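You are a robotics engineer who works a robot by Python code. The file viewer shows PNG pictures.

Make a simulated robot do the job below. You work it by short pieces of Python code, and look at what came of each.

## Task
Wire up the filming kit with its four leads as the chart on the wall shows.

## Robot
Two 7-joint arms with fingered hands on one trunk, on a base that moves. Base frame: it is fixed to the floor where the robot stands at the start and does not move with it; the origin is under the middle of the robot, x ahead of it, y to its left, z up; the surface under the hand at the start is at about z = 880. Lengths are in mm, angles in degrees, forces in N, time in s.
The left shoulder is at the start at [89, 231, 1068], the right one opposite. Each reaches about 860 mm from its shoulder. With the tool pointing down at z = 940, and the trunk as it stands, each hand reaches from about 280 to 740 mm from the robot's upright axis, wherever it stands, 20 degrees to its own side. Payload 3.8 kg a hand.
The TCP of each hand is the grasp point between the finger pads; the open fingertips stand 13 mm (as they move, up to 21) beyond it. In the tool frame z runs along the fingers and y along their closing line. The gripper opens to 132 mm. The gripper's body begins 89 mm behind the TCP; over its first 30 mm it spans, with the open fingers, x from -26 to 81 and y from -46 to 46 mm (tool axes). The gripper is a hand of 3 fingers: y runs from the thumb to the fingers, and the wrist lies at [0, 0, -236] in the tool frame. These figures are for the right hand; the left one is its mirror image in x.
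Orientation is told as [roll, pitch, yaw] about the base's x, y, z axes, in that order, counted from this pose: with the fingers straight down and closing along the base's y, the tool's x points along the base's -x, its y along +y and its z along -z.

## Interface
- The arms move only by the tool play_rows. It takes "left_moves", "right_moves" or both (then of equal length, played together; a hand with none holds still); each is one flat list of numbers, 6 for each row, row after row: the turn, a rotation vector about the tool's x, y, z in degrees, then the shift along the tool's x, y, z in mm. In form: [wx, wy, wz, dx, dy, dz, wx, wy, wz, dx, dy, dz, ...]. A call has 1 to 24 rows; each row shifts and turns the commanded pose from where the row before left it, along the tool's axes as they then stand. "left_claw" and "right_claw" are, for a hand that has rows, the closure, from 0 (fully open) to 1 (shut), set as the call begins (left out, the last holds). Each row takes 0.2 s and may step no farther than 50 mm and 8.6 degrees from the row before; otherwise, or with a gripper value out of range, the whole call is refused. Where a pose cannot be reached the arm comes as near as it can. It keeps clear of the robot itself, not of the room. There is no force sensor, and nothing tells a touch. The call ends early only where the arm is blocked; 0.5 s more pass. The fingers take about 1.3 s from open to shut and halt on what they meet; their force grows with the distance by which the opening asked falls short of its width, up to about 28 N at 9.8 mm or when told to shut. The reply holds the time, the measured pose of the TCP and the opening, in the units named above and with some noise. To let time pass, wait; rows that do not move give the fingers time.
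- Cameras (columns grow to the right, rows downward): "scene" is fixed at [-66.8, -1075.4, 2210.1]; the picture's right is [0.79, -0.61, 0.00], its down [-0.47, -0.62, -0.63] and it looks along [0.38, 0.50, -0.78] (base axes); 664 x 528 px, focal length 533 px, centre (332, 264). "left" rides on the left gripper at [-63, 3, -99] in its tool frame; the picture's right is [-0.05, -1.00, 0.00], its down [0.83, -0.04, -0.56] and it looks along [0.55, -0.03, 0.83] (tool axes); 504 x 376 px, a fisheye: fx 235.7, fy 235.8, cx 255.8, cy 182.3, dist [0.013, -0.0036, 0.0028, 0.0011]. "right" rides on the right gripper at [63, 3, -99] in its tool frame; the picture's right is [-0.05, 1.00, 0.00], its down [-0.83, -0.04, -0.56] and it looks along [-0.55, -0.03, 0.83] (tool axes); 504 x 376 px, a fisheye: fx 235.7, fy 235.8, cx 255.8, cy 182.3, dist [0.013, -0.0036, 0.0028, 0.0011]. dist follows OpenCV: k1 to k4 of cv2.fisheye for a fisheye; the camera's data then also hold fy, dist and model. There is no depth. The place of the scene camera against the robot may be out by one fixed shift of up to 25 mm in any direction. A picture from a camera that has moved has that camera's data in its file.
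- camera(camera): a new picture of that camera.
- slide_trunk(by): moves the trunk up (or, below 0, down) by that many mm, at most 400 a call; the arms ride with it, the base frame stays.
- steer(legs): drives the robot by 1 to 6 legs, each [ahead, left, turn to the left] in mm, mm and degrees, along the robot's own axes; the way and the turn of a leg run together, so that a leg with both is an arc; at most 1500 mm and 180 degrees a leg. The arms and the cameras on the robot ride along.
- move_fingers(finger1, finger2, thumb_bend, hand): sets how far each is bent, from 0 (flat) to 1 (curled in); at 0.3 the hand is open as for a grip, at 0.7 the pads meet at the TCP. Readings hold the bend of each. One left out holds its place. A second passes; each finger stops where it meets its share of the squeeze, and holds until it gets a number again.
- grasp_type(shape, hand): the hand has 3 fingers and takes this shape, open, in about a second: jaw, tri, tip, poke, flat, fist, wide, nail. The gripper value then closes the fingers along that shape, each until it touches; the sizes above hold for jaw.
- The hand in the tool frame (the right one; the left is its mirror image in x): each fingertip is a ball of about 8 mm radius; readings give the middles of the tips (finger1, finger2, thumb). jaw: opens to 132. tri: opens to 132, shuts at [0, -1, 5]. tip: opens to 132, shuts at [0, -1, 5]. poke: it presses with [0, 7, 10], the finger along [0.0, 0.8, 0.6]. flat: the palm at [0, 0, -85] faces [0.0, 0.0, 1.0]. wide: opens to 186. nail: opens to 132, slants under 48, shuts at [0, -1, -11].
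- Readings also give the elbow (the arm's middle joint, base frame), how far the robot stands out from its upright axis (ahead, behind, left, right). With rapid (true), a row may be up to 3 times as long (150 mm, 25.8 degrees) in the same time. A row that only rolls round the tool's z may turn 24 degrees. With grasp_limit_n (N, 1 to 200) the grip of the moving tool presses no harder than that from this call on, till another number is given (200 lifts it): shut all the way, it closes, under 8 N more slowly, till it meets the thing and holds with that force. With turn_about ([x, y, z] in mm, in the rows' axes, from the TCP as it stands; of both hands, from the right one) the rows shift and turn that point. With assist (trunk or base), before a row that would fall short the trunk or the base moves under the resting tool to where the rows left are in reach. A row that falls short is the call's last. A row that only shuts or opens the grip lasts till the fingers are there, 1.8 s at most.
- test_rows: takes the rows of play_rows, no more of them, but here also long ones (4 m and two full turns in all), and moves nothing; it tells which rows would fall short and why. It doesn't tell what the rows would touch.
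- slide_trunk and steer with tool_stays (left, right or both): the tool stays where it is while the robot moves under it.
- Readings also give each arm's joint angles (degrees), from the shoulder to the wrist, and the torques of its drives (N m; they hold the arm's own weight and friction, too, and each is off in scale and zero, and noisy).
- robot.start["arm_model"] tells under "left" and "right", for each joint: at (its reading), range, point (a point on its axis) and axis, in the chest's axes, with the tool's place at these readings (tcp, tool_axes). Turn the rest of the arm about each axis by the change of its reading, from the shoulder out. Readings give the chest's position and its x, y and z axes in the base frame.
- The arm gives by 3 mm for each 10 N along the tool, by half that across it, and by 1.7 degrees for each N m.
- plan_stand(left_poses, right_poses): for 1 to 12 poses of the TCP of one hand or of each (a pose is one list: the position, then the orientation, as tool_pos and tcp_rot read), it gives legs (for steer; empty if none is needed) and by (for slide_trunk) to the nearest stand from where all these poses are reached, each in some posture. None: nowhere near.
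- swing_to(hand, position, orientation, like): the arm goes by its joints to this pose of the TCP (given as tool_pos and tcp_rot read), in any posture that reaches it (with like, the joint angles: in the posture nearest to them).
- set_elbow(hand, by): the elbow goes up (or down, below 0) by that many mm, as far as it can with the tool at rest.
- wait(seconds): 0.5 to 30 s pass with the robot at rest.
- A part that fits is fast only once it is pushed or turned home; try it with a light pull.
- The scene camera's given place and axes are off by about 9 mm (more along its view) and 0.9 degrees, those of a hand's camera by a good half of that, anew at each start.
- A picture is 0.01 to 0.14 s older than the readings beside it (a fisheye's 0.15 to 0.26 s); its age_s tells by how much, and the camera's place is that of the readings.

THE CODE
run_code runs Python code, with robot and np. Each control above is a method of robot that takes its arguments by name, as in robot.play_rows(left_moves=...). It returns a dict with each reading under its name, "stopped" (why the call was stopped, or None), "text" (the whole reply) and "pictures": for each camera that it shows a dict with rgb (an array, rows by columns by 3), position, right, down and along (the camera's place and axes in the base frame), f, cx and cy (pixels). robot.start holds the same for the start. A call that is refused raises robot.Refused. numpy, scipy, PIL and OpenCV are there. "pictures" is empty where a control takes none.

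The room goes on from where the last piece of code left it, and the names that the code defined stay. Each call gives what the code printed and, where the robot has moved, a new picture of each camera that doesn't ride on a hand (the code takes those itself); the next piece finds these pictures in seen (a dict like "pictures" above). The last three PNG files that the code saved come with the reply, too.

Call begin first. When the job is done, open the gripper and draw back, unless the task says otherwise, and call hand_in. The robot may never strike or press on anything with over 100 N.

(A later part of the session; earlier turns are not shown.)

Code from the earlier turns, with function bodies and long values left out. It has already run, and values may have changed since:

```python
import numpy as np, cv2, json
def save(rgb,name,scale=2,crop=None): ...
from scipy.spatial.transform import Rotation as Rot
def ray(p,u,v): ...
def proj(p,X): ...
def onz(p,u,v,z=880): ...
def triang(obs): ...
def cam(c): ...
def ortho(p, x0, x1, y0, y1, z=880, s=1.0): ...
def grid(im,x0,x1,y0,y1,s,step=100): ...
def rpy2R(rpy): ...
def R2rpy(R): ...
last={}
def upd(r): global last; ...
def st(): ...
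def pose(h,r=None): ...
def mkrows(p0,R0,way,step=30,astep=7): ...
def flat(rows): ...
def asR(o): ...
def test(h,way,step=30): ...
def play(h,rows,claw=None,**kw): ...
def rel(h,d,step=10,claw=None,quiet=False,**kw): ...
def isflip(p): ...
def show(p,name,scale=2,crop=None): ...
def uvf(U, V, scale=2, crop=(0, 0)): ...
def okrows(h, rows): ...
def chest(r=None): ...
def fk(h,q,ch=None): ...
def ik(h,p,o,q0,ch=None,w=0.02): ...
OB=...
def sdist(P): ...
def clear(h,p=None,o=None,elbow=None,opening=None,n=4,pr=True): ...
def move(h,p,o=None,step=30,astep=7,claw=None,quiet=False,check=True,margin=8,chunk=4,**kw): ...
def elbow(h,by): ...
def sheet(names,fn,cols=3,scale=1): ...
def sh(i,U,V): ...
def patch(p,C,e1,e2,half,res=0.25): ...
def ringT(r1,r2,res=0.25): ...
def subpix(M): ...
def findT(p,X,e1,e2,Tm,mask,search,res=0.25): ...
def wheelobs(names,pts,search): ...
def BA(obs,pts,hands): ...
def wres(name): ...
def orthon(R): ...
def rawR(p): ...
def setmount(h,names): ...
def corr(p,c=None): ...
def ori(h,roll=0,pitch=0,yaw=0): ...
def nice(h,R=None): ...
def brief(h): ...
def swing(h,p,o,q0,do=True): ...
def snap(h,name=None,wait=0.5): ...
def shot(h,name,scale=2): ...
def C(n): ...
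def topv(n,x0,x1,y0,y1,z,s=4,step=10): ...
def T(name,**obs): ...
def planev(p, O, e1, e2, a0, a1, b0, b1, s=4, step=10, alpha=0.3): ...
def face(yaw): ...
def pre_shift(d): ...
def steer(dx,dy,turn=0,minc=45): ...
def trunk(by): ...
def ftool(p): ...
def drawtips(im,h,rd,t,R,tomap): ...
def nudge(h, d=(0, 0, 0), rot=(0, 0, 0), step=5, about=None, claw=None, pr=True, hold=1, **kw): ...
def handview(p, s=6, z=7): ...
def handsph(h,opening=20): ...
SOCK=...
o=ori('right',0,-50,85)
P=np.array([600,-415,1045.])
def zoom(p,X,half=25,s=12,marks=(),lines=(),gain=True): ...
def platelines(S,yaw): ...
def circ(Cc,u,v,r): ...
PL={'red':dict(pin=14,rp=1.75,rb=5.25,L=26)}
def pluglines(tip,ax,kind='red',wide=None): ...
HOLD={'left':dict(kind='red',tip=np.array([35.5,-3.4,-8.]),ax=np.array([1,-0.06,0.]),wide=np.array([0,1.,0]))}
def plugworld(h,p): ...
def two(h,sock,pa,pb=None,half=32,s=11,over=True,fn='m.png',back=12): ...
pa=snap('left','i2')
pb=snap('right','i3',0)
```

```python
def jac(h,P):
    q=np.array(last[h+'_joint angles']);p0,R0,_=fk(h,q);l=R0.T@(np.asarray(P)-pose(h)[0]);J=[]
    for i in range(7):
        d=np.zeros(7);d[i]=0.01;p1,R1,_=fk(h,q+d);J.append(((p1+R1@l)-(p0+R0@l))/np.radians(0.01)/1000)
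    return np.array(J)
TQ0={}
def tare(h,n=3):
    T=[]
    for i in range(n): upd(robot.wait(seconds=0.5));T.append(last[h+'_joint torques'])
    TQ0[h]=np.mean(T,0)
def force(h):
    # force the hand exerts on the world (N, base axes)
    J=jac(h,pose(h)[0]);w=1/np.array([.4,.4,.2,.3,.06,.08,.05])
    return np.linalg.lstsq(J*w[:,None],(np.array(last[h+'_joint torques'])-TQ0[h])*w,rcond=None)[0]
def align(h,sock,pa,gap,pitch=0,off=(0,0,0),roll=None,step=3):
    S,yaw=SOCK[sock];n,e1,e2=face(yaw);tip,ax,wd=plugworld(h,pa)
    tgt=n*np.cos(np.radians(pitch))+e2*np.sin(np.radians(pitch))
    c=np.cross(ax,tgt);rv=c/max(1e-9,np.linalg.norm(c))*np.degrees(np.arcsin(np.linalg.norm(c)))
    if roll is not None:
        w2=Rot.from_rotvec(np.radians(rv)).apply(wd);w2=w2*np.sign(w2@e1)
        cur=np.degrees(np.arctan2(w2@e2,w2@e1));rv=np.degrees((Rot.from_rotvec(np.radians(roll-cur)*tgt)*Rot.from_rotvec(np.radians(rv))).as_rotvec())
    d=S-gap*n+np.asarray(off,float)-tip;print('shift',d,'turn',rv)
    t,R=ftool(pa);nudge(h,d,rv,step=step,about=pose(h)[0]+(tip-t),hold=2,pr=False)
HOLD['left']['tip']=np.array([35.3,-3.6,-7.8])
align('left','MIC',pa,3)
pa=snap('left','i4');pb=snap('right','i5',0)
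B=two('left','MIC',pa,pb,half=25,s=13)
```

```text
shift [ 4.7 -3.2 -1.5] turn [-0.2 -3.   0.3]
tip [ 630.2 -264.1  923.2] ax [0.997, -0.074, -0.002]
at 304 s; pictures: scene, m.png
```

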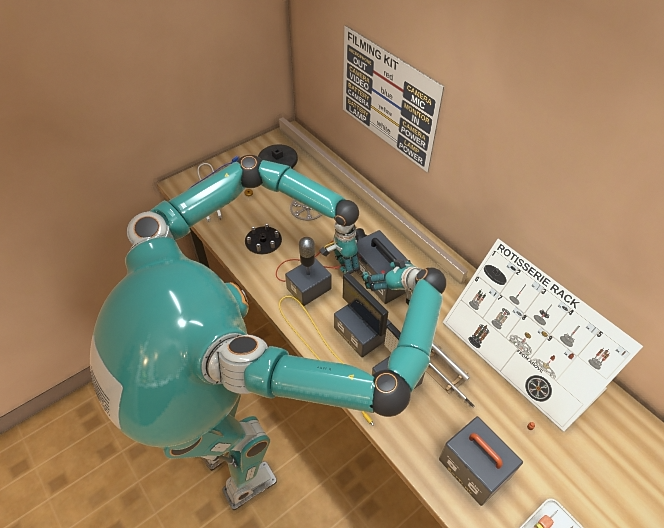

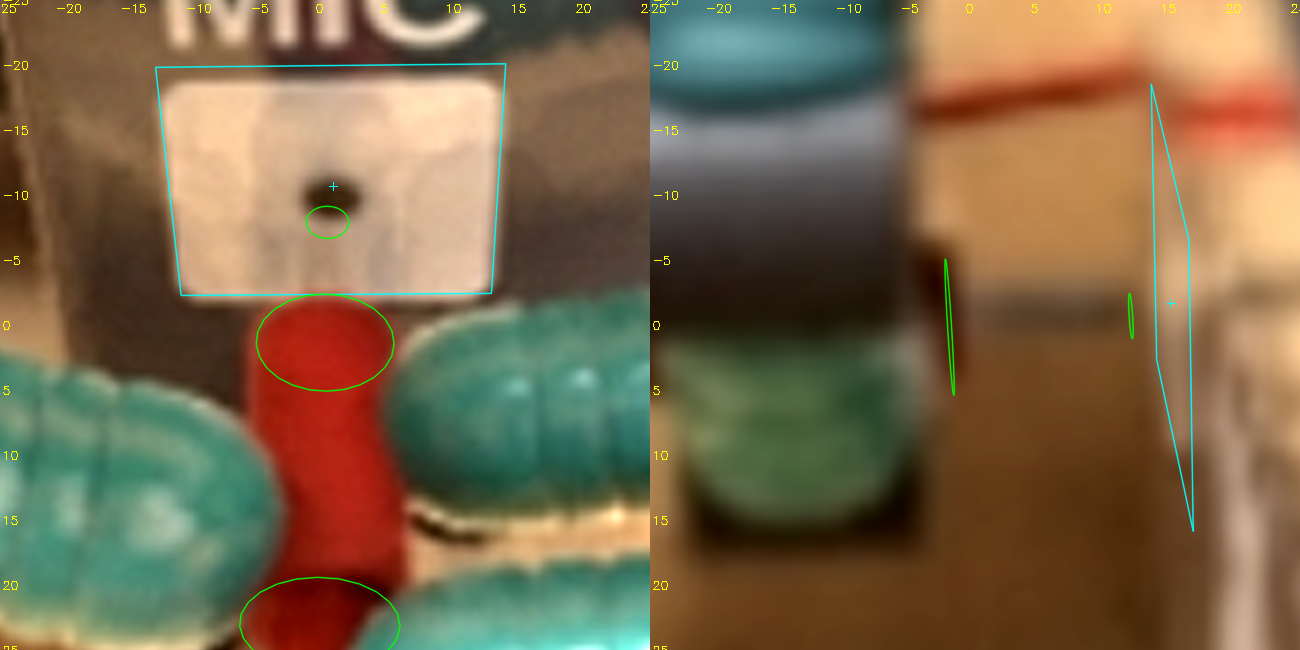

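```python
def push(h,sock,dist,inc=2,fmax=12,extra=(0,0,0)):
    S,yaw=SOCK[sock];n,e1,e2=face(yaw);s=0;p0=pose(h)[0]
    while s<dist-1e-6:
        d=min(inc,dist-s);nudge(h,n*d+np.asarray(extra,float)*d,step=2,hold=1,pr=False);s+=d
        F=force(h);print('s %.1f moved %.1f'%(s,(pose(h)[0]-p0)@n),'F',F,'op',last[h+'_opening'])
        if last.get('stopped') or F@n>fmax: break
    return s
tare('left')
push('left','MIC',9,inc=1.5,fmax=5)
pa=snap('left','i6');pb=snap('right','i7',0)
B=two('left','MIC',pa,pb,half=25,s=13)
```

```text
s 1.5 moved 1.6 F [0.2 0.2 0.1] op 4.9
s 3.0 moved 3.4 F [ 0.3 -0.1 -0.4] op 4.9
s 4.5 moved 4.1 F [ 0.6  0.2 -0.3] op 4.9
s 6.0 moved 5.4 F [ 1.1  0.5 -0.5] op 4.9
s 7.5 moved 7.3 F [ 2.3  0.6 -0.2] op 4.8
s 9.0 moved 7.4 F [ 3.7  0.  -0.1] op 4.8
tip [ 637.5 -264.8  924.9] ax [0.997, -0.075, 0.002]
at 310 s; pictures: scene, m.png
```

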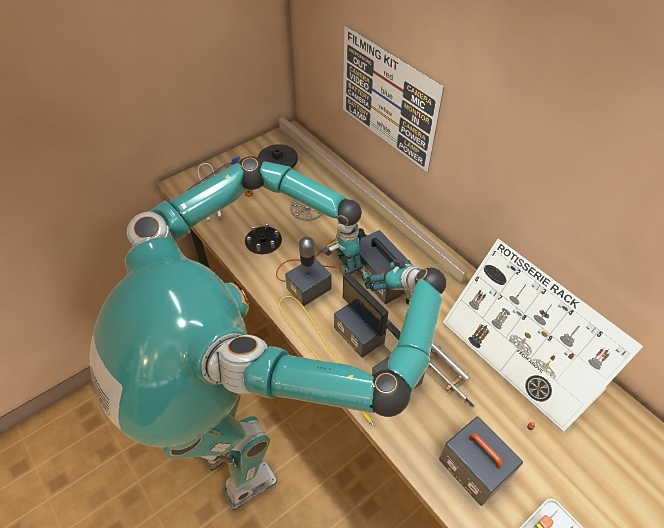

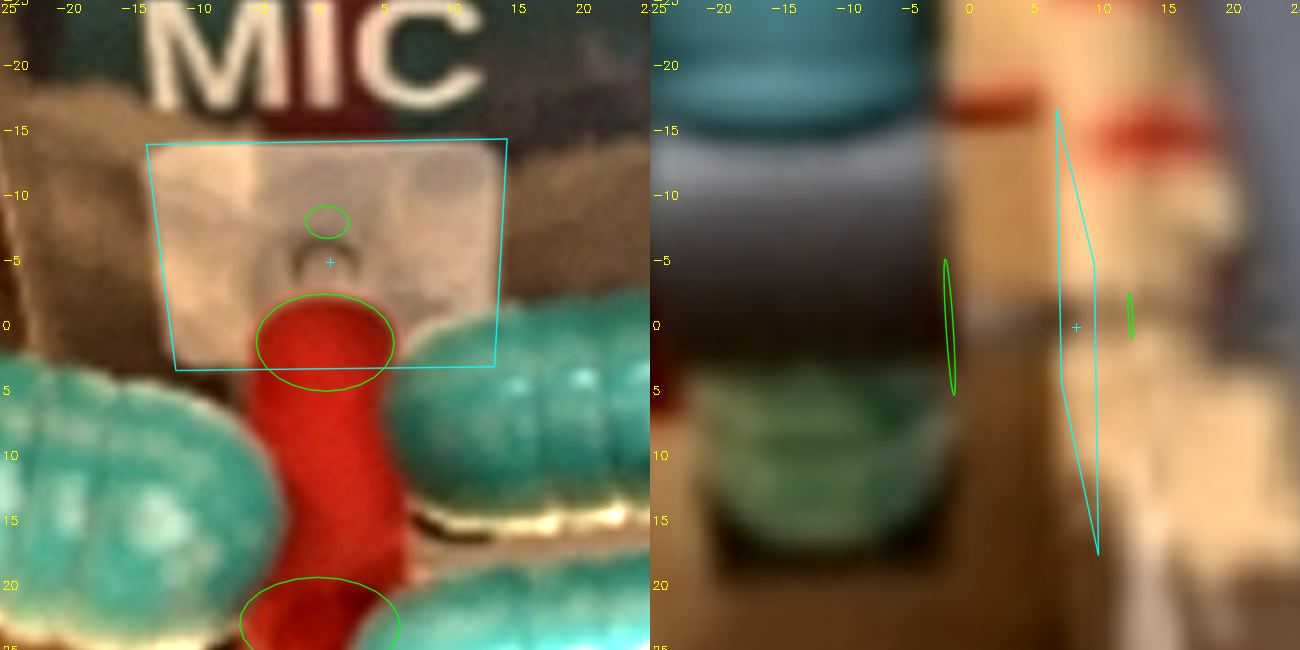

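```python
push('left','MIC',12,inc=1.5,fmax=12)
pa=snap('left','i8');pb=snap('right','i9',0)
B=two('left','MIC',pa,pb,half=25,s=13)
```

```text
s 1.5 moved 3.1 F [ 2.7  0.4 -0.2] op 4.8
s 3.0 moved 4.2 F [3.4 0.3 0.2] op 4.8
s 4.5 moved 4.9 F [ 4.8  0.2 -0.4] op 4.8
s 6.0 moved 5.4 F [ 5.6 -0.1 -0.3] op 4.7
s 7.5 moved 5.9 F [ 6.   0.  -0.5] op 4.7
s 9.0 moved 6.5 F [ 7.5 -0.6  0.2] op 4.7
s 10.5 moved 7.0 F [ 9.9 -1.2 -1. ] op 4.6
s 12.0 moved 8.0 F [13.  -1.8 -2.3] op 4.7
tip [ 645.4 -266.   923.7] ax [0.997, -0.077, -0.004]
at 314 s; pictures: scene, m.png
```

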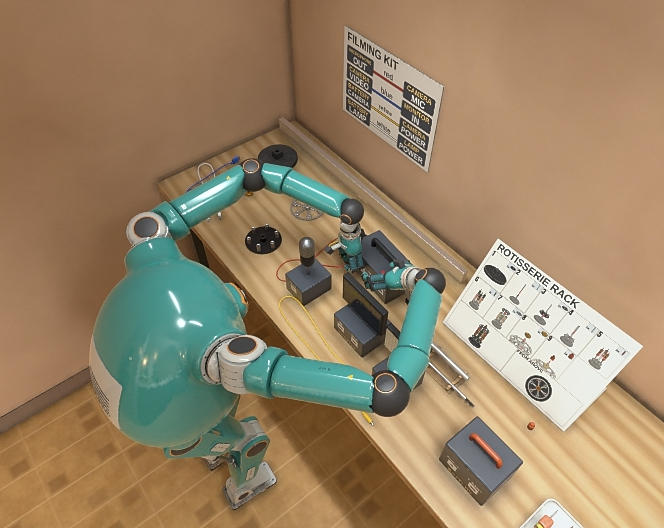

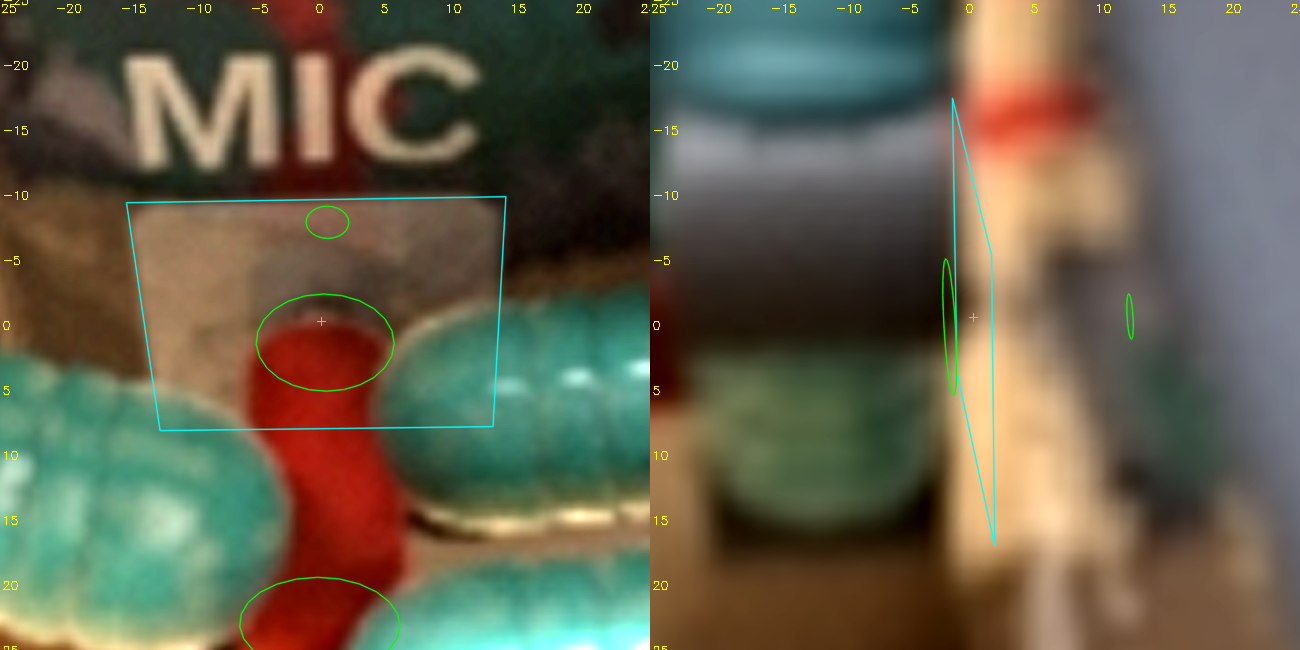

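```python
def push(h,sock,dist,inc=2,fmax=12,extra=(0,0,0)):
    S,yaw=SOCK[sock];n,e1,e2=face(yaw);s=0;p0=pose(h)[0];sg=np.sign(dist)
    while s<abs(dist)-1e-6:
        d=min(inc,abs(dist)-s);nudge(h,sg*n*d+np.asarray(extra,float)*d,step=2,hold=1,pr=False);s+=d
        F=force(h);print('s %.1f moved %.1f'%(sg*s,(pose(h)[0]-p0)@n),'F',F,'op',last[h+'_opening'])
        if last.get('stopped') or sg*F@n>fmax: break
    return s
push('left','MIC',-4.5,inc=1.5,fmax=0.5)
nudge('left',claw=0.87,grasp_limit_n=200,hold=4)
n,e1,e2=face(-4.3)
nudge('left',-6*n,step=3)
pa=snap('left','i10');pb=snap('right','i11',0)
def insock(sock,kind,depth,ps,half=30,s=11,fn='m.png',back=16):
    S,yaw=SOCK[sock];n,e1,e2=face(yaw);tip=S+depth*n
    ims=[zoom(p,S-back*n,half,s,[(S,(0,255,255))],platelines(S,yaw)+pluglines(tip,n,kind,e1))[0] for p in ps]
    save(np.hstack(ims),fn,1)
insock('MIC','red',9,[pa,pb]);print(ftool(pa)[0])
```

```text
s -1.5 moved -0.1 F [ 9.6 -0.7 -0.8] op 4.7
s -3.0 moved -0.1 F [ 6.9 -0.1 -0.5] op 4.6
s -4.5 moved -0.2 F [ 4.4  0.2 -1.7] op 4.6
left [610.9, -263.4, 916.1] [ 0.4  0.  -7.7] op 16.6 tq [17.45, 4.75, 5.82, -1.52, 0.03, 0.09, 0.01] tips [[-11.9, 17.6, -11.3], [12.1, 16.1, -10.8], [-0.2, -18.4, -12.4]]
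left [605.1, -264.2, 916.6] [ 0.4  0.  -7.7] op 16.6 tq [17.45, 5.38, 5.93, -1.43, 0.0, 0.12, 0.01] tips [[-11.9, 17.6, -11.3], [12.1, 16.1, -10.8], [-0.2, -18.4, -12.4]]
[ 605.2 -264.1  916.5]
at 319 s; pictures: scene, m.png
```

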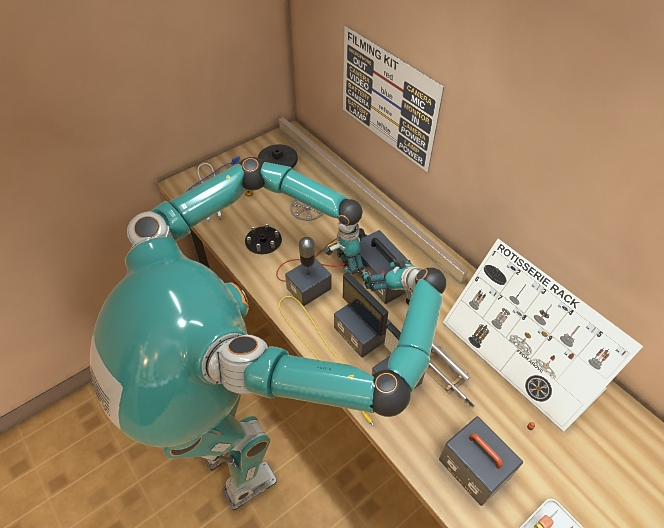

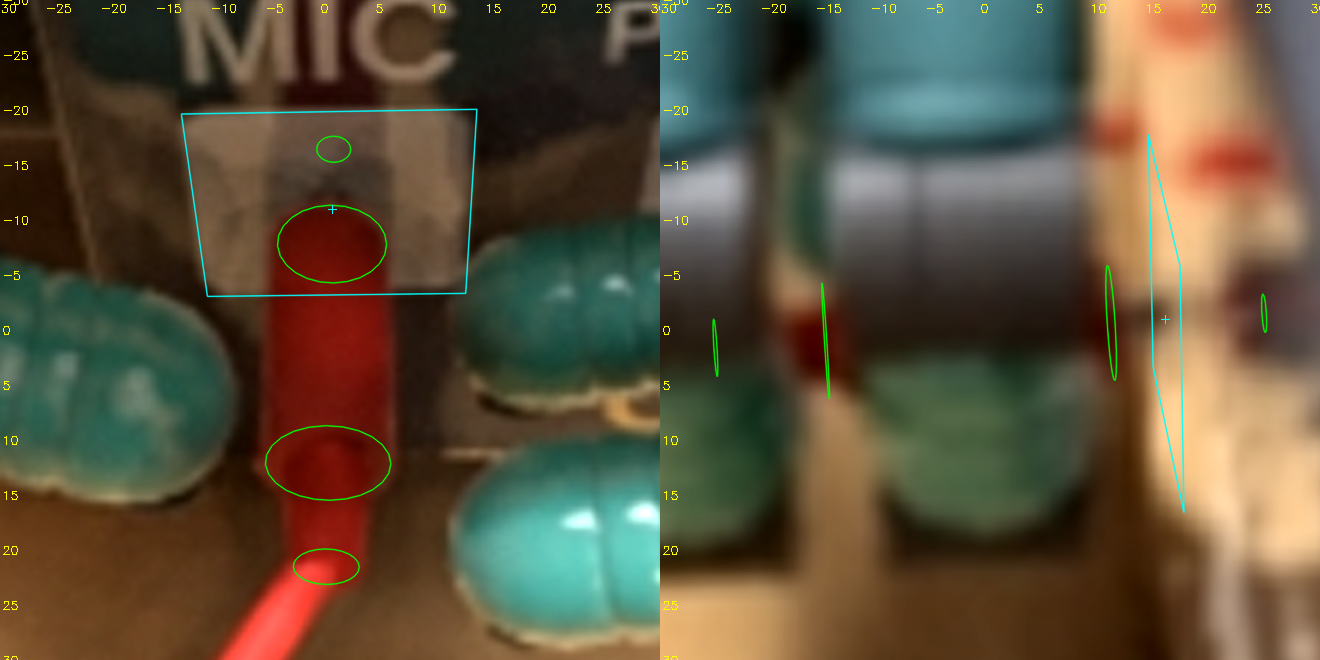

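```python
nudge('left',[0,0.5,-3],step=3,pr=False)
tare('left');print(ftool(snap('left'))[0])
s=push('left','MIC',11,inc=1,fmax=2.5)
print(ftool(snap('left'))[0])
push('left','MIC',-s,inc=4,fmax=50)
```

```text
[ 605.1 -263.1  913.7]
s 1.0 moved 0.0 F [-0.   0.  -0.1] op 16.6
s 2.0 moved 2.0 F [ 0.  -0.  -0.4] op 16.6
s 3.0 moved 3.2 F [-0.2  0.1  0.2] op 16.6
s 4.0 moved 4.3 F [ 0.   0.1 -0.2] op 16.6
s 5.0 moved 5.1 F [ 0.1  0.2 -0. ] op 16.6
s 6.0 moved 6.3 F [-0.  0. -0.] op 16.6
s 7.0 moved 7.3 F [ 0.1  0.  -0.3] op 16.6
s 8.0 moved 8.6 F [-0.3  0.1 -0.2] op 16.6
s 9.0 moved 8.3 F [-0.2  0.2  0.1] op 16.6
s 10.0 moved 8.7 F [ 0.5  0.3 -0.2] op 16.6
s 11.0 moved 9.3 F [ 2.   0.  -0.3] op 16.7
[ 614.9 -262.2  912.6]
s -4.0 moved -2.7 F [-0.4  0.1 -0.1] op 16.7
s -8.0 moved -7.8 F [ 0.2 -0.  -0.4] op 16.7
s -11.0 moved -9.4 F [ 0.  -0.   0.2] op 16.7
at 330 s; pictures: scene
```

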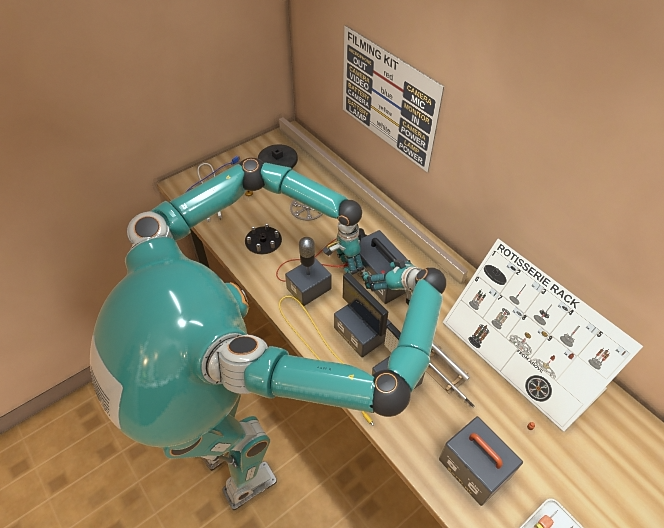

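```python
nudge('left',2.7*n+[0,-1.2,0],step=2,pr=False)
tare('left',2)
nudge('left',claw=1.0,grasp_limit_n=20,hold=4)
pa=snap('left','i12');print(force('left'),ftool(pa)[0])
s=push('left','MIC',8,inc=1,fmax=14)
pb=snap('left','i13');print(ftool(pb)[0])
insock('MIC','red',9,[pa,pb])
```

```text
left [607.3, -263.9, 912.3] [ 0.4  0.  -7.7] op 5.0 tq [17.6, 5.16, 5.91, -1.46, 0.02, 0.19, -0.01] tips [[-12.0, 9.2, -10.8], [12.0, 9.3, -11.2], [0.4, -12.7, -13.1]]
[ 0.3 -0.2 -0.5] [ 607.4 -263.7  912.6]
s 1.0 moved 0.2 F [ 2.7 -0.3 -0.4] op 4.6
s 2.0 moved 0.2 F [ 2.6 -0.3 -0.5] op 4.6
s 3.0 moved 0.4 F [ 5.3 -0.5 -0.5] op 4.5
s 4.0 moved 0.6 F [ 7.1 -1.3 -0.7] op 4.5
s 5.0 moved 0.8 F [ 8.1 -1.1 -0.7] op 4.5
s 6.0 moved 1.8 F [ 9.1 -1.7 -0.9] op 4.5
s 7.0 moved 2.4 F [ 9.4 -1.5 -0.9] op 4.5
s 8.0 moved 2.7 F [ 9.5 -2.  -0.9] op 4.5
[ 610.  -263.5  912.1]
at 339 s; pictures: scene, m.png
```

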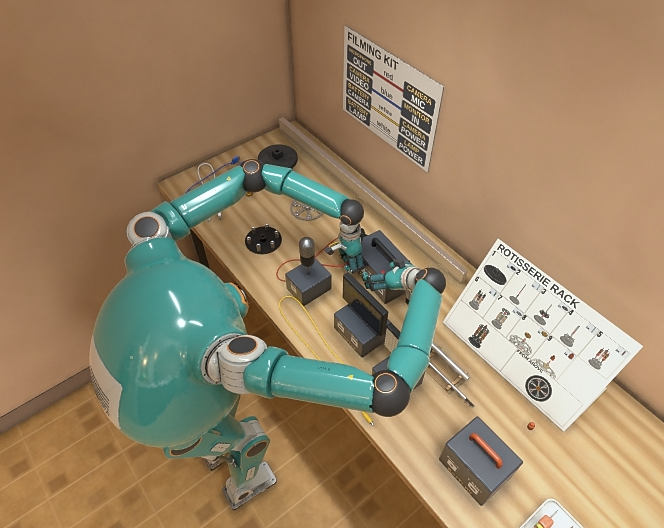

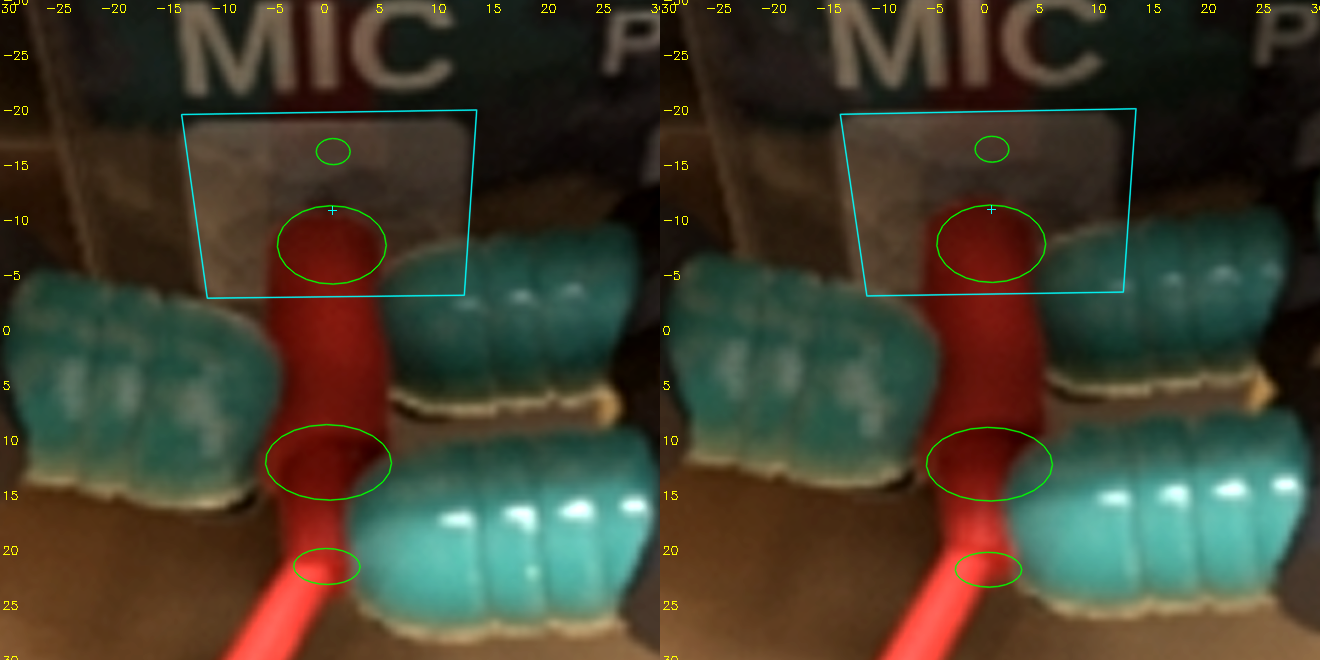

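```python
def twist(h,sock,ang,adv=0,step=3,axis=None,back=0):
    S,yaw=SOCK[sock];n,e1,e2=face(yaw)
    nudge(h,n*adv,(n if axis is None else np.asarray(axis))*ang,step=step,about=S-back*n,hold=1,pr=False);print('tw',ang,'F',force(h),last[h+'_tool_pos'],'op',last[h+'_opening'])
twist('left','MIC',-5,0.5);twist('left','MIC',10,1);twist('left','MIC',-10,1);twist('left','MIC',5,0.5)
pa=snap('left','i14');pb=snap('right','i15',0);print(ftool(pa)[0])
insock('MIC','red',12,[pa,pb])
```

```text
tw -5 F [ 7.3 -2.6 -0.4] [612.8, -264.0, 913.6] op 4.3
tw 10 F [ 7.9 -1.9 -1.1] [613.9, -263.3, 913.7] op 4.3
tw -10 F [ 7.2 -2.7 -0.2] [614.1, -265.8, 913.2] op 4.2
tw 5 F [ 7.1 -1.7 -0.6] [615.1, -264.0, 913.2] op 4.2
[ 615.3 -264.   913.5]
at 344 s; pictures: scene, m.png
```

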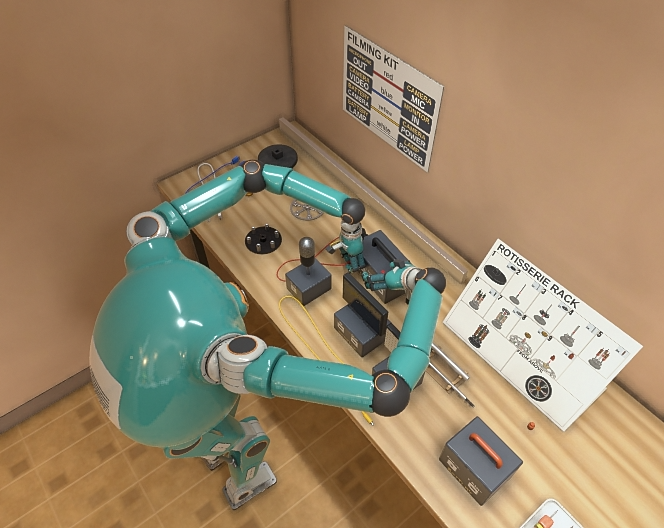

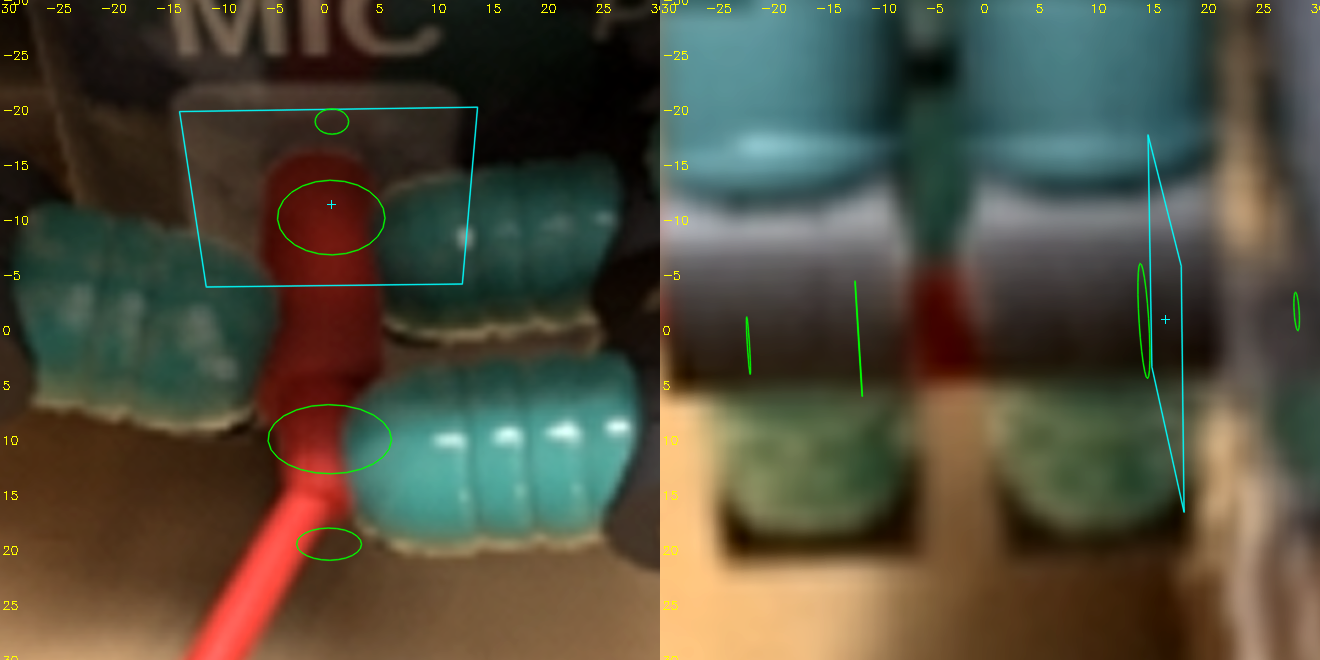

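```python
push('left','MIC',-3,inc=1.5,fmax=50)
nudge('left',claw=0.86,grasp_limit_n=200,hold=4,pr=False)
nudge('left',-12*n,step=4,pr=False)
nudge('left',[0,0,25],step=8,pr=False)
pa=snap('left','i16');pb=snap('right','i17',0);print(ftool(pa)[0])
insock('MIC','red',14,[pa,pb])
show(pa,'i16')
```

```text
s -1.5 moved -0.1 F [ 5.  -1.9 -0.6] op 4.2
s -3.0 moved -0.3 F [ 2.3 -1.5 -0.4] op 4.2
[ 604.1 -263.6  937.8]
at 350 s; pictures: scene, m.png, i16.png
```

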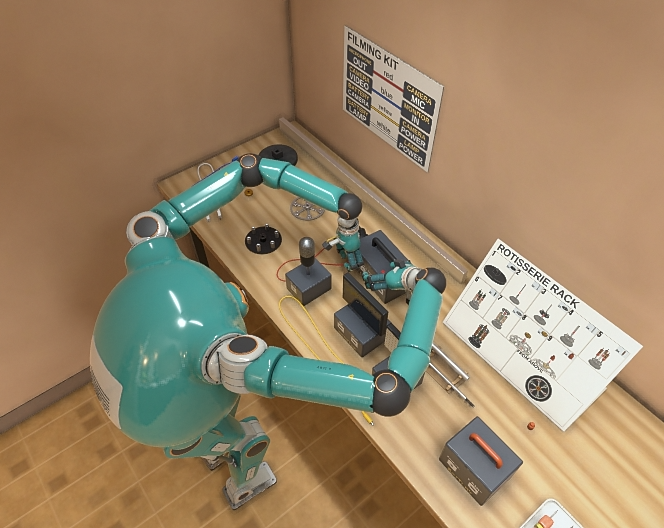

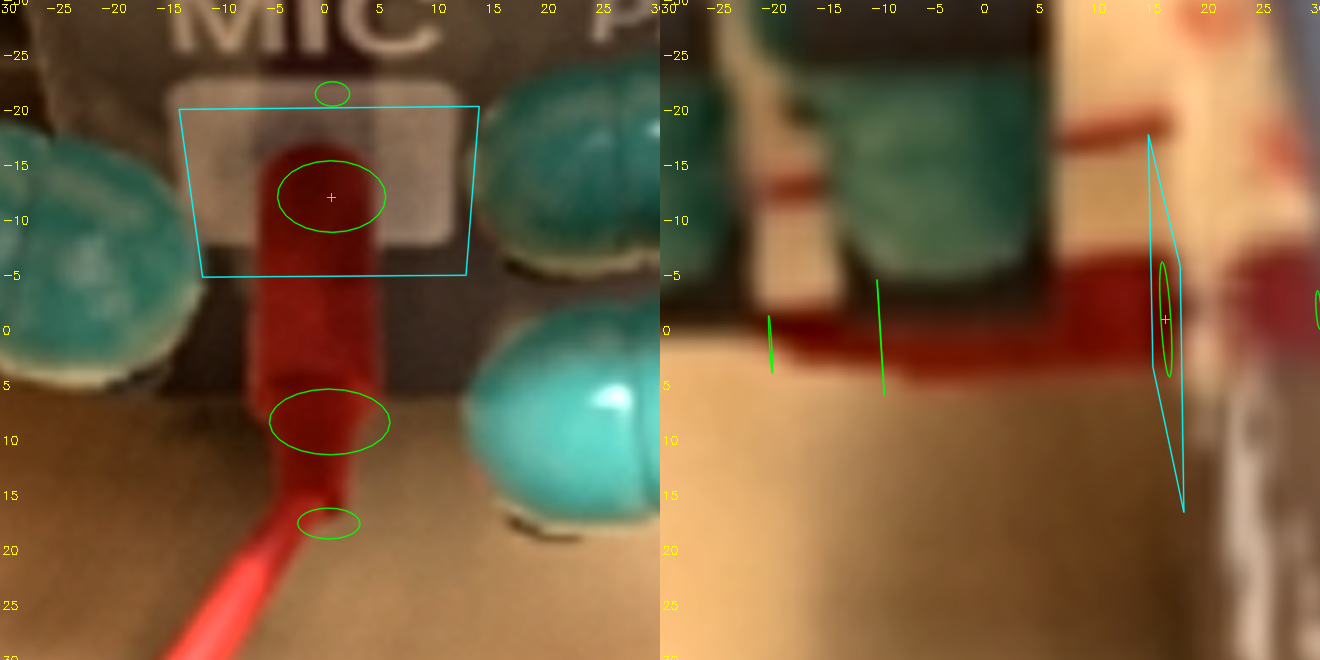

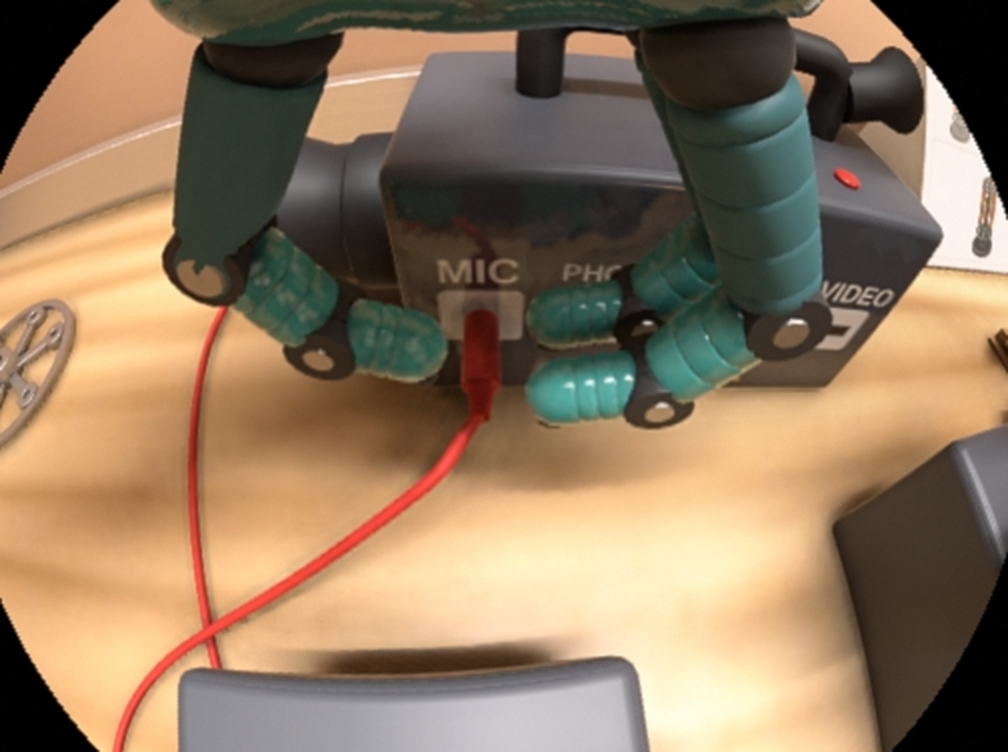

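```python
from scipy.ndimage import gaussian_filter, map_coordinates
def findplate(p,S,yaw,search=8,W=13.55,H=12.25,res=0.2,ret=False):
    n,e1,e2=face(yaw);half=W+search+3
    g=patch(p,S,e1,e2,half,res);g=np.log(np.clip(g.min(2),5,255)+10);g=gaussian_filter(g,1.5)
    gy,gx=np.gradient(g);c=half/res
    cl=np.percentile(np.abs(gx),97);gx=np.clip(gx,-cl,cl);cl=np.percentile(np.abs(gy),97);gy=np.clip(gy,-cl,cl)
    sh=np.arange(-search,search+1e-6,res);A,Bb=np.meshgrid(sh,sh);M=np.zeros_like(A)
    def smp(G,a,b): return map_coordinates(G,[c+(Bb+b)/res,c+(A+a)/res],order=1)
    for t in np.linspace(-0.8,0.8,17):
        M+=smp(gx,-W,t*H)-smp(gx,W,t*H)+smp(gy,t*W,-H)-smp(gy,t*W,H)
    M=gaussian_filter(M,1.5);i,j,s=subpix(M)
    Y=S+(i*res-search)*e1+(j*res-search)*e2
    return proj(p,Y),(i*res-search,j*res-search),s
def plateXY(p,sock,search=8):
    S,yaw=SOCK[sock];uv,sh,s=findplate(p,S,yaw,search);X=onz(p,*uv,S[2]);print(sock,'shift',np.round(sh,2),'score %.1f'%s,X);return X
SOCK['PHONES']=(np.array([630.0,-309.0,924.3]),-4.3)
for k in['i2','i4','i6','i8','i10','i12','i13','i14','i16']: print(k,end=' ');plateXY(C(k),'MIC')
for k in['i2','f3']:
    for s_ in['PHONES','POWER','VIDEO']: print(k,end=' ');plateXY(C(k),s_)
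nudge('left',[-8,0,30],rot=[0,-4,0],step=8,pr=False);clear('left')
pa=shot('left','i18')
for s_ in['MIC','PHONES','POWER','VIDEO']: plateXY(pa,s_)
```

```text
i2 MIC shift [ 0.  -0.5] score 5.6 [ 633.9 -264.9  924.3]
i4 MIC shift [-0.1  1.1] score 6.2 [ 632.1 -264.7  924.3]
i6 MIC shift [-0.5 -0.2] score 4.3 [ 633.6 -264.3  924.3]
i8 MIC shift [-0.2 -0.3] score 3.1 [ 633.6 -264.6  924.3]
i10 MIC shift [-0.4 -0.5] score 4.7 [ 633.9 -264.4  924.3]
i12 MIC shift [-0.6  0.7] score 3.9 [ 632.6 -264.2  924.3]
i13 MIC shift [-1.2 -0.1] score 3.6 [ 633.5 -263.6  924.3]
i14 MIC shift [-1.1 -3.2] score 2.8 [ 636.7 -263.8  924.3]
i16 MIC shift [-1.5 -4.2] score 3.8 [ 637.2 -263.4  924.3]
i2 PHONES shift [-0.5 -0.6] score 3.0 [ 630.6 -308.8  924.3]
i2 POWER shift [ 6.8 -3. ] score 0.3 [ 629.1 -364.6  924.3]
i2 VIDEO shift [-0.  -0.9] score 5.9 [ 624.  -401.3  924.3]
f3 PHONES shift [ 0.4 -2.5] score 5.4 [ 632.4 -309.1  924.3]
f3 POWER shift [-0.1 -2.9] score 5.6 [ 629.2 -355.3  924.3]
f3 VIDEO shift [-0.3 -3. ] score 5.4 [ 625.9 -401.5  924.3]
 clear [(8, ('hcam', 'mic')), (20, ('tip', 'cam')), (22, ('fing', 'cam')), (49, ('tip', 'lens'))]
MIC shift [-1.6 -3.8] score 4.8 [ 636.6 -263.3  924.3]
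PHONES shift [-3.2 -2.9] score 1.4 [ 632.6 -306.7  924.3]
POWER shift [-8.   3.1] score 0.5 [ 624.8 -344.9  924.3]
VIDEO shift [-2.9 -1.4] score 3.0 [ 624.4 -398.5  924.3]
at 351 s; pictures: scene, i18.png
```

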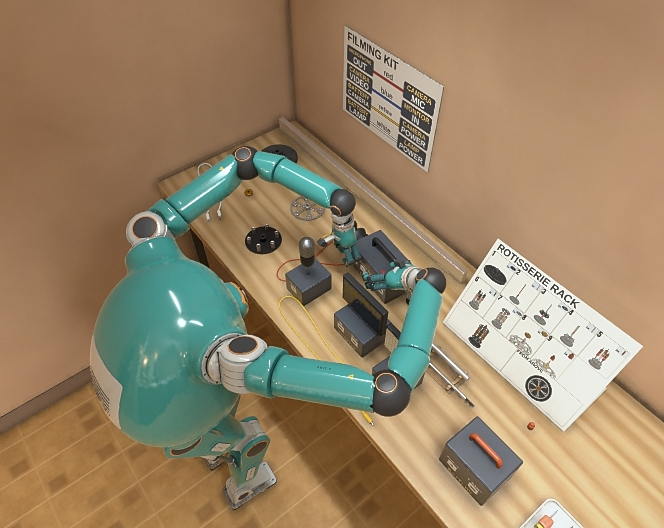

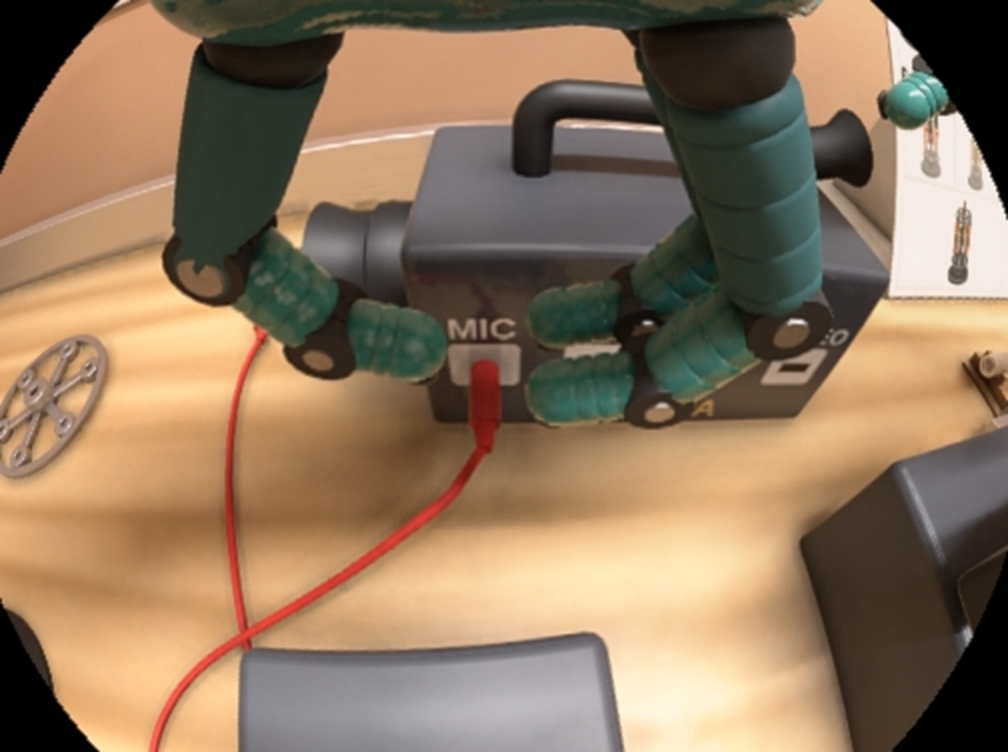

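```python
def setcam(MIC,yaw):
    n,e1,e2=face(yaw)
    for k,d in[('MIC',0),('PHONES',44.3),('POWER',90.3),('VIDEO',136.2)]: SOCK[k]=(np.array(MIC)+d*e1,yaw)
setcam([636.8,-263.4,924.3],-5.4)
S,yaw=SOCK['MIC'];n,e1,e2=face(yaw)
def goto(h,P,o,p=None,step=8):
    p=p or snap(h);t,R=ftool(p);rv=np.degrees(Rot.from_matrix(asR(o)@R.T).as_rotvec())
    nudge(h,np.asarray(P)-t,rv,step=step,pr=False)
Gp=S-n*(2+21.5)+e1*1.5+[0,0,-11.3]
goto('left',Gp+[0,0,25],ori('left',0,0,yaw-3));goto('left',Gp,ori('left',0,0,yaw-3),step=5)
pa=snap('left','j0');print(ftool(pa)[0],Gp);tare('left',2)
nudge('left',claw=1.0,grasp_limit_n=200,hold=4)
pa=snap('left','j1');print(force('left'))
s=push('left','MIC',9,inc=1,fmax=14)
pb=snap('left','j2');print(ftool(pb)[0])
def insock(sock,kind,depth,ps,half=30,s=11,fn='m.png',back=16,reg=True):
    S0_,yaw=SOCK[sock];n,e1,e2=face(yaw);ims=[]
    for i,p in enumerate(ps):
        S=plateXY(p,sock,5) if (reg is True or (reg and reg[i])) else S0_
        ims.append(zoom(p,S-back*n,half,s,[(S,(0,255,255))],platelines(S,yaw)+pluglines(S+depth*n,n,kind,e1))[0])
    save(np.hstack(ims),fn,1)
insock('MIC','red',14,[pa,pb])
```

```text
[ 614.2 -262.4  913.5] [ 613.3 -262.7  913. ]
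left [614.4, -262.4, 913.3] [-0.2  0.  -8.6] op 5.7 tq [18.13, 5.17, 6.36, -1.49, 0.02, 0.23, 0.0] tips [[-11.8, 8.4, -12.2], [12.7, 10.7, -11.4], [-0.2, -11.0, -12.9]]
[ 0.5 -0.7  0.9]
s 1.0 moved 0.2 F [ 2.8 -1.4 -0.6] op 5.3
s 2.0 moved 0.3 F [ 4.9 -1.8 -0.1] op 5.3
s 3.0 moved 0.4 F [ 5.8 -1.3  1.1] op 5.4
s 4.0 moved 0.6 F [ 7.6 -2.2 -0.1] op 5.4
s 5.0 moved 1.9 F [ 8.2 -2.3 -0.1] op 5.4
s 6.0 moved 2.2 F [ 8.  -1.7  1.3] op 5.4
s 7.0 moved 2.2 F [ 8.7 -3.  -0.4] op 5.4
s 8.0 moved 2.7 F [ 8.9 -3.3 -0.8] op 5.4
s 9.0 moved 4.0 F [ 8.4 -3.3  0.9] op 5.4
[ 618.3 -262.4  912.4]
MIC shift [ 0.4 -0.3] score 3.3 [ 637.1 -263.8  924.3]
MIC shift [ 0.3 -1.3] score 3.1 [ 638.1 -263.8  924.3]
at 364 s; pictures: scene, m.png
```

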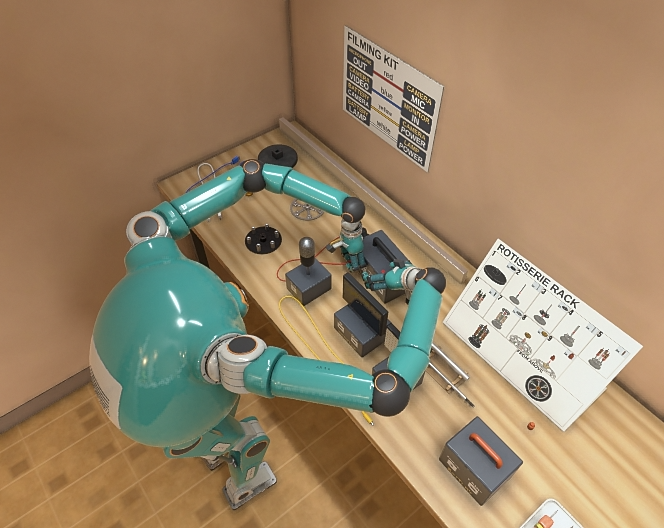

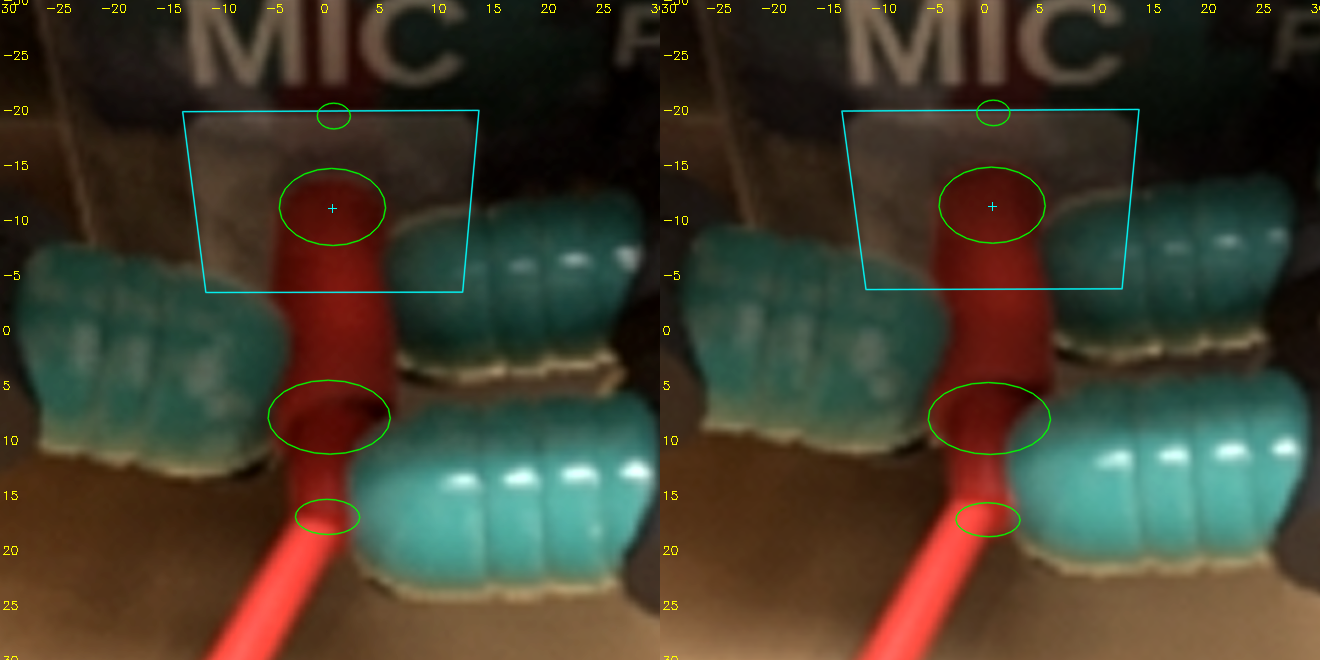

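```python
s=push('left','MIC',2,inc=1,fmax=14)
pc=snap('left','j3');plateXY(pc,'MIC')
push('left','MIC',-4,inc=2,fmax=50)
nudge('left',claw=0.86,grasp_limit_n=200,hold=4,pr=False)
nudge('left',-12*n,step=4,pr=False)
nudge('left',[0,0,28],step=8,pr=False)
pa=snap('left','j4');pb=snap('right','j5',0)
X=plateXY(pa,'MIC');setcam(X,yaw-0.5)
insock('MIC','red',14,[pa,pb],reg=[1,0])
```

```text
s 1.0 moved 0.1 F [ 9.8 -4.1 -0.5] op 5.4
s 2.0 moved 3.4 F [ 8.2 -4.3  0.7] op 5.3
MIC shift [ 0.5 -4. ] score 2.6 [ 640.8 -264.2  924.3]
s -2.0 moved -0.2 F [ 4.8 -3.8 -0.2] op 5.3
s -4.0 moved -0.4 F [ 1.6 -3.2  0. ] op 5.3
MIC shift [-0.4 -4.8] score 3.3 [ 641.1 -263.3  924.3]
MIC shift [ 0.  -0.2] score 3.9 [ 641.3 -263.4  924.3]
at 371 s; pictures: scene, m.png
```

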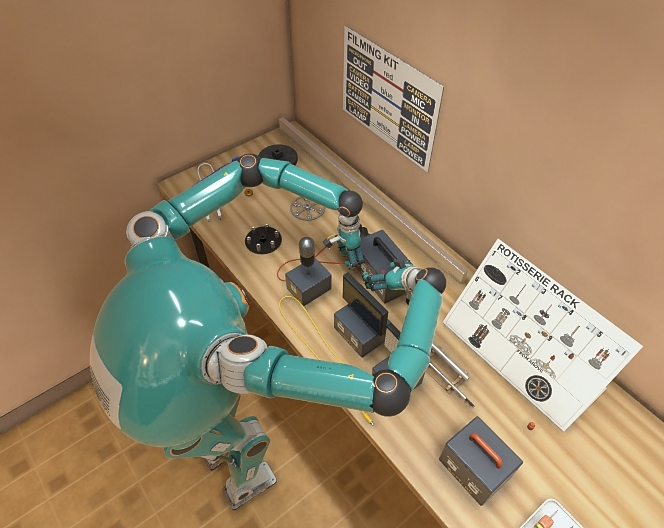

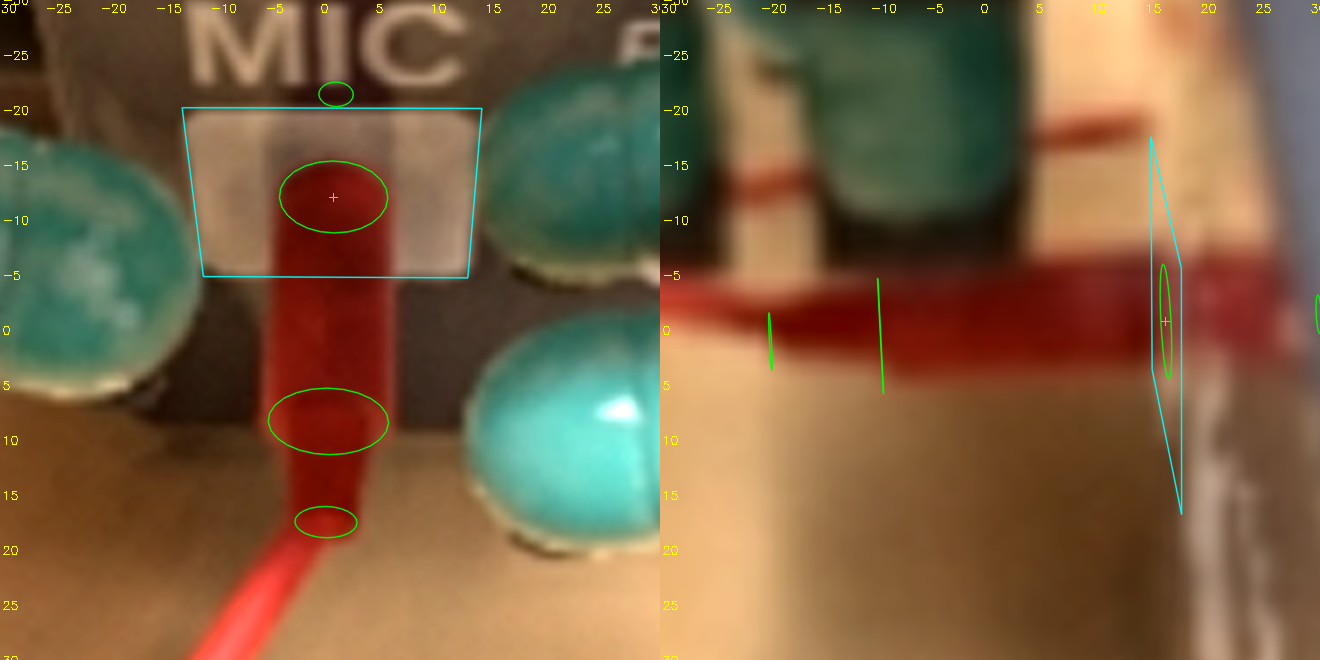

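```python
def camOB():
    S,yaw=SOCK['MIC'];n,e1,e2=face(yaw);z=lambda P,zz:[P[0],P[1],zz]
    OB['cam']=(z(S+69.7*e1+54.5*n,928),[54,92,48],yaw);OB['camhandle']=(z(S+74*e1+58*n,996),[10,66,22],yaw)
    OB['finder']=(z(S+144*e1+60*n,1003),[22,22,24],yaw);OB['lens']=(z(S-51*e1+55*n,926),[37,28,37],yaw)
camOB()
move('right',[600,-440,1150],ori('right',0,-45,75),margin=3)
move('left',[602,-262,1040],ori('left',0,0,-5))
move('left',[670,-115,1020],ori('left',0,0,0))
move('left',[690,-105,950],ori('left',0,0,5),claw=0.7)
p=shot('left','k0');save(topv('k0',620,780,-240,-60,885.3,5,10),'m.png',1)
```

```text
right pos [598.9, -438.5, 1150.8] ori [ -0.6 -45.1  75.4] open 72.2 q [106.4, 85.8, -63.7, 94.0, 133.5, -69.7, -130.3] elb [306.8, -745.1, 1229.9] t 373.7
 clear [(67, ('tip', 'screen')), (70, ('fing', 'screen')), (92, ('hcam', 'lamppanel'))]
left pos [603.5, -261.9, 1039.8] ori [ 0.1 -0.1 -5.2] open 19.1 q [124.5, 33.2, -80.7, 69.2, 107.7, -93.5, -32.1] elb [444.9, -10.8, 1248.6] t 375.4
 clear [(54, ('hcam', 'mic')), (72, ('tip', 'cam')), (73, ('tip', 'camhandle'))]
left pos [668.7, -115.3, 1021.1] ori [-0.2 -0.1  0. ] open 19.1 q [118.9, 46.8, -84.4, 65.5, 106.2, -92.4, -45.9] elb [436.2, 70.0, 1235.0] t 377.7
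 clear [(75, ('fing', 'lens')), (77, ('tip', 'lens')), (100, ('fing', 'cam'))]
left pos [690.7, -105.1, 947.1] ori [0.4 0.3 5.2] open 38.6 q [112.2, 43.5, -85.2, 60.5, 102.4, -87.3, -44.6] elb [447.2, 65.6, 1192.7] t 378.8
 clear [(23, ('fing', 'lens')), (33, ('tip', 'lens')), (71, ('fing', 'cam'))]
at 379 s; pictures: scene, k0.png, m.png
```

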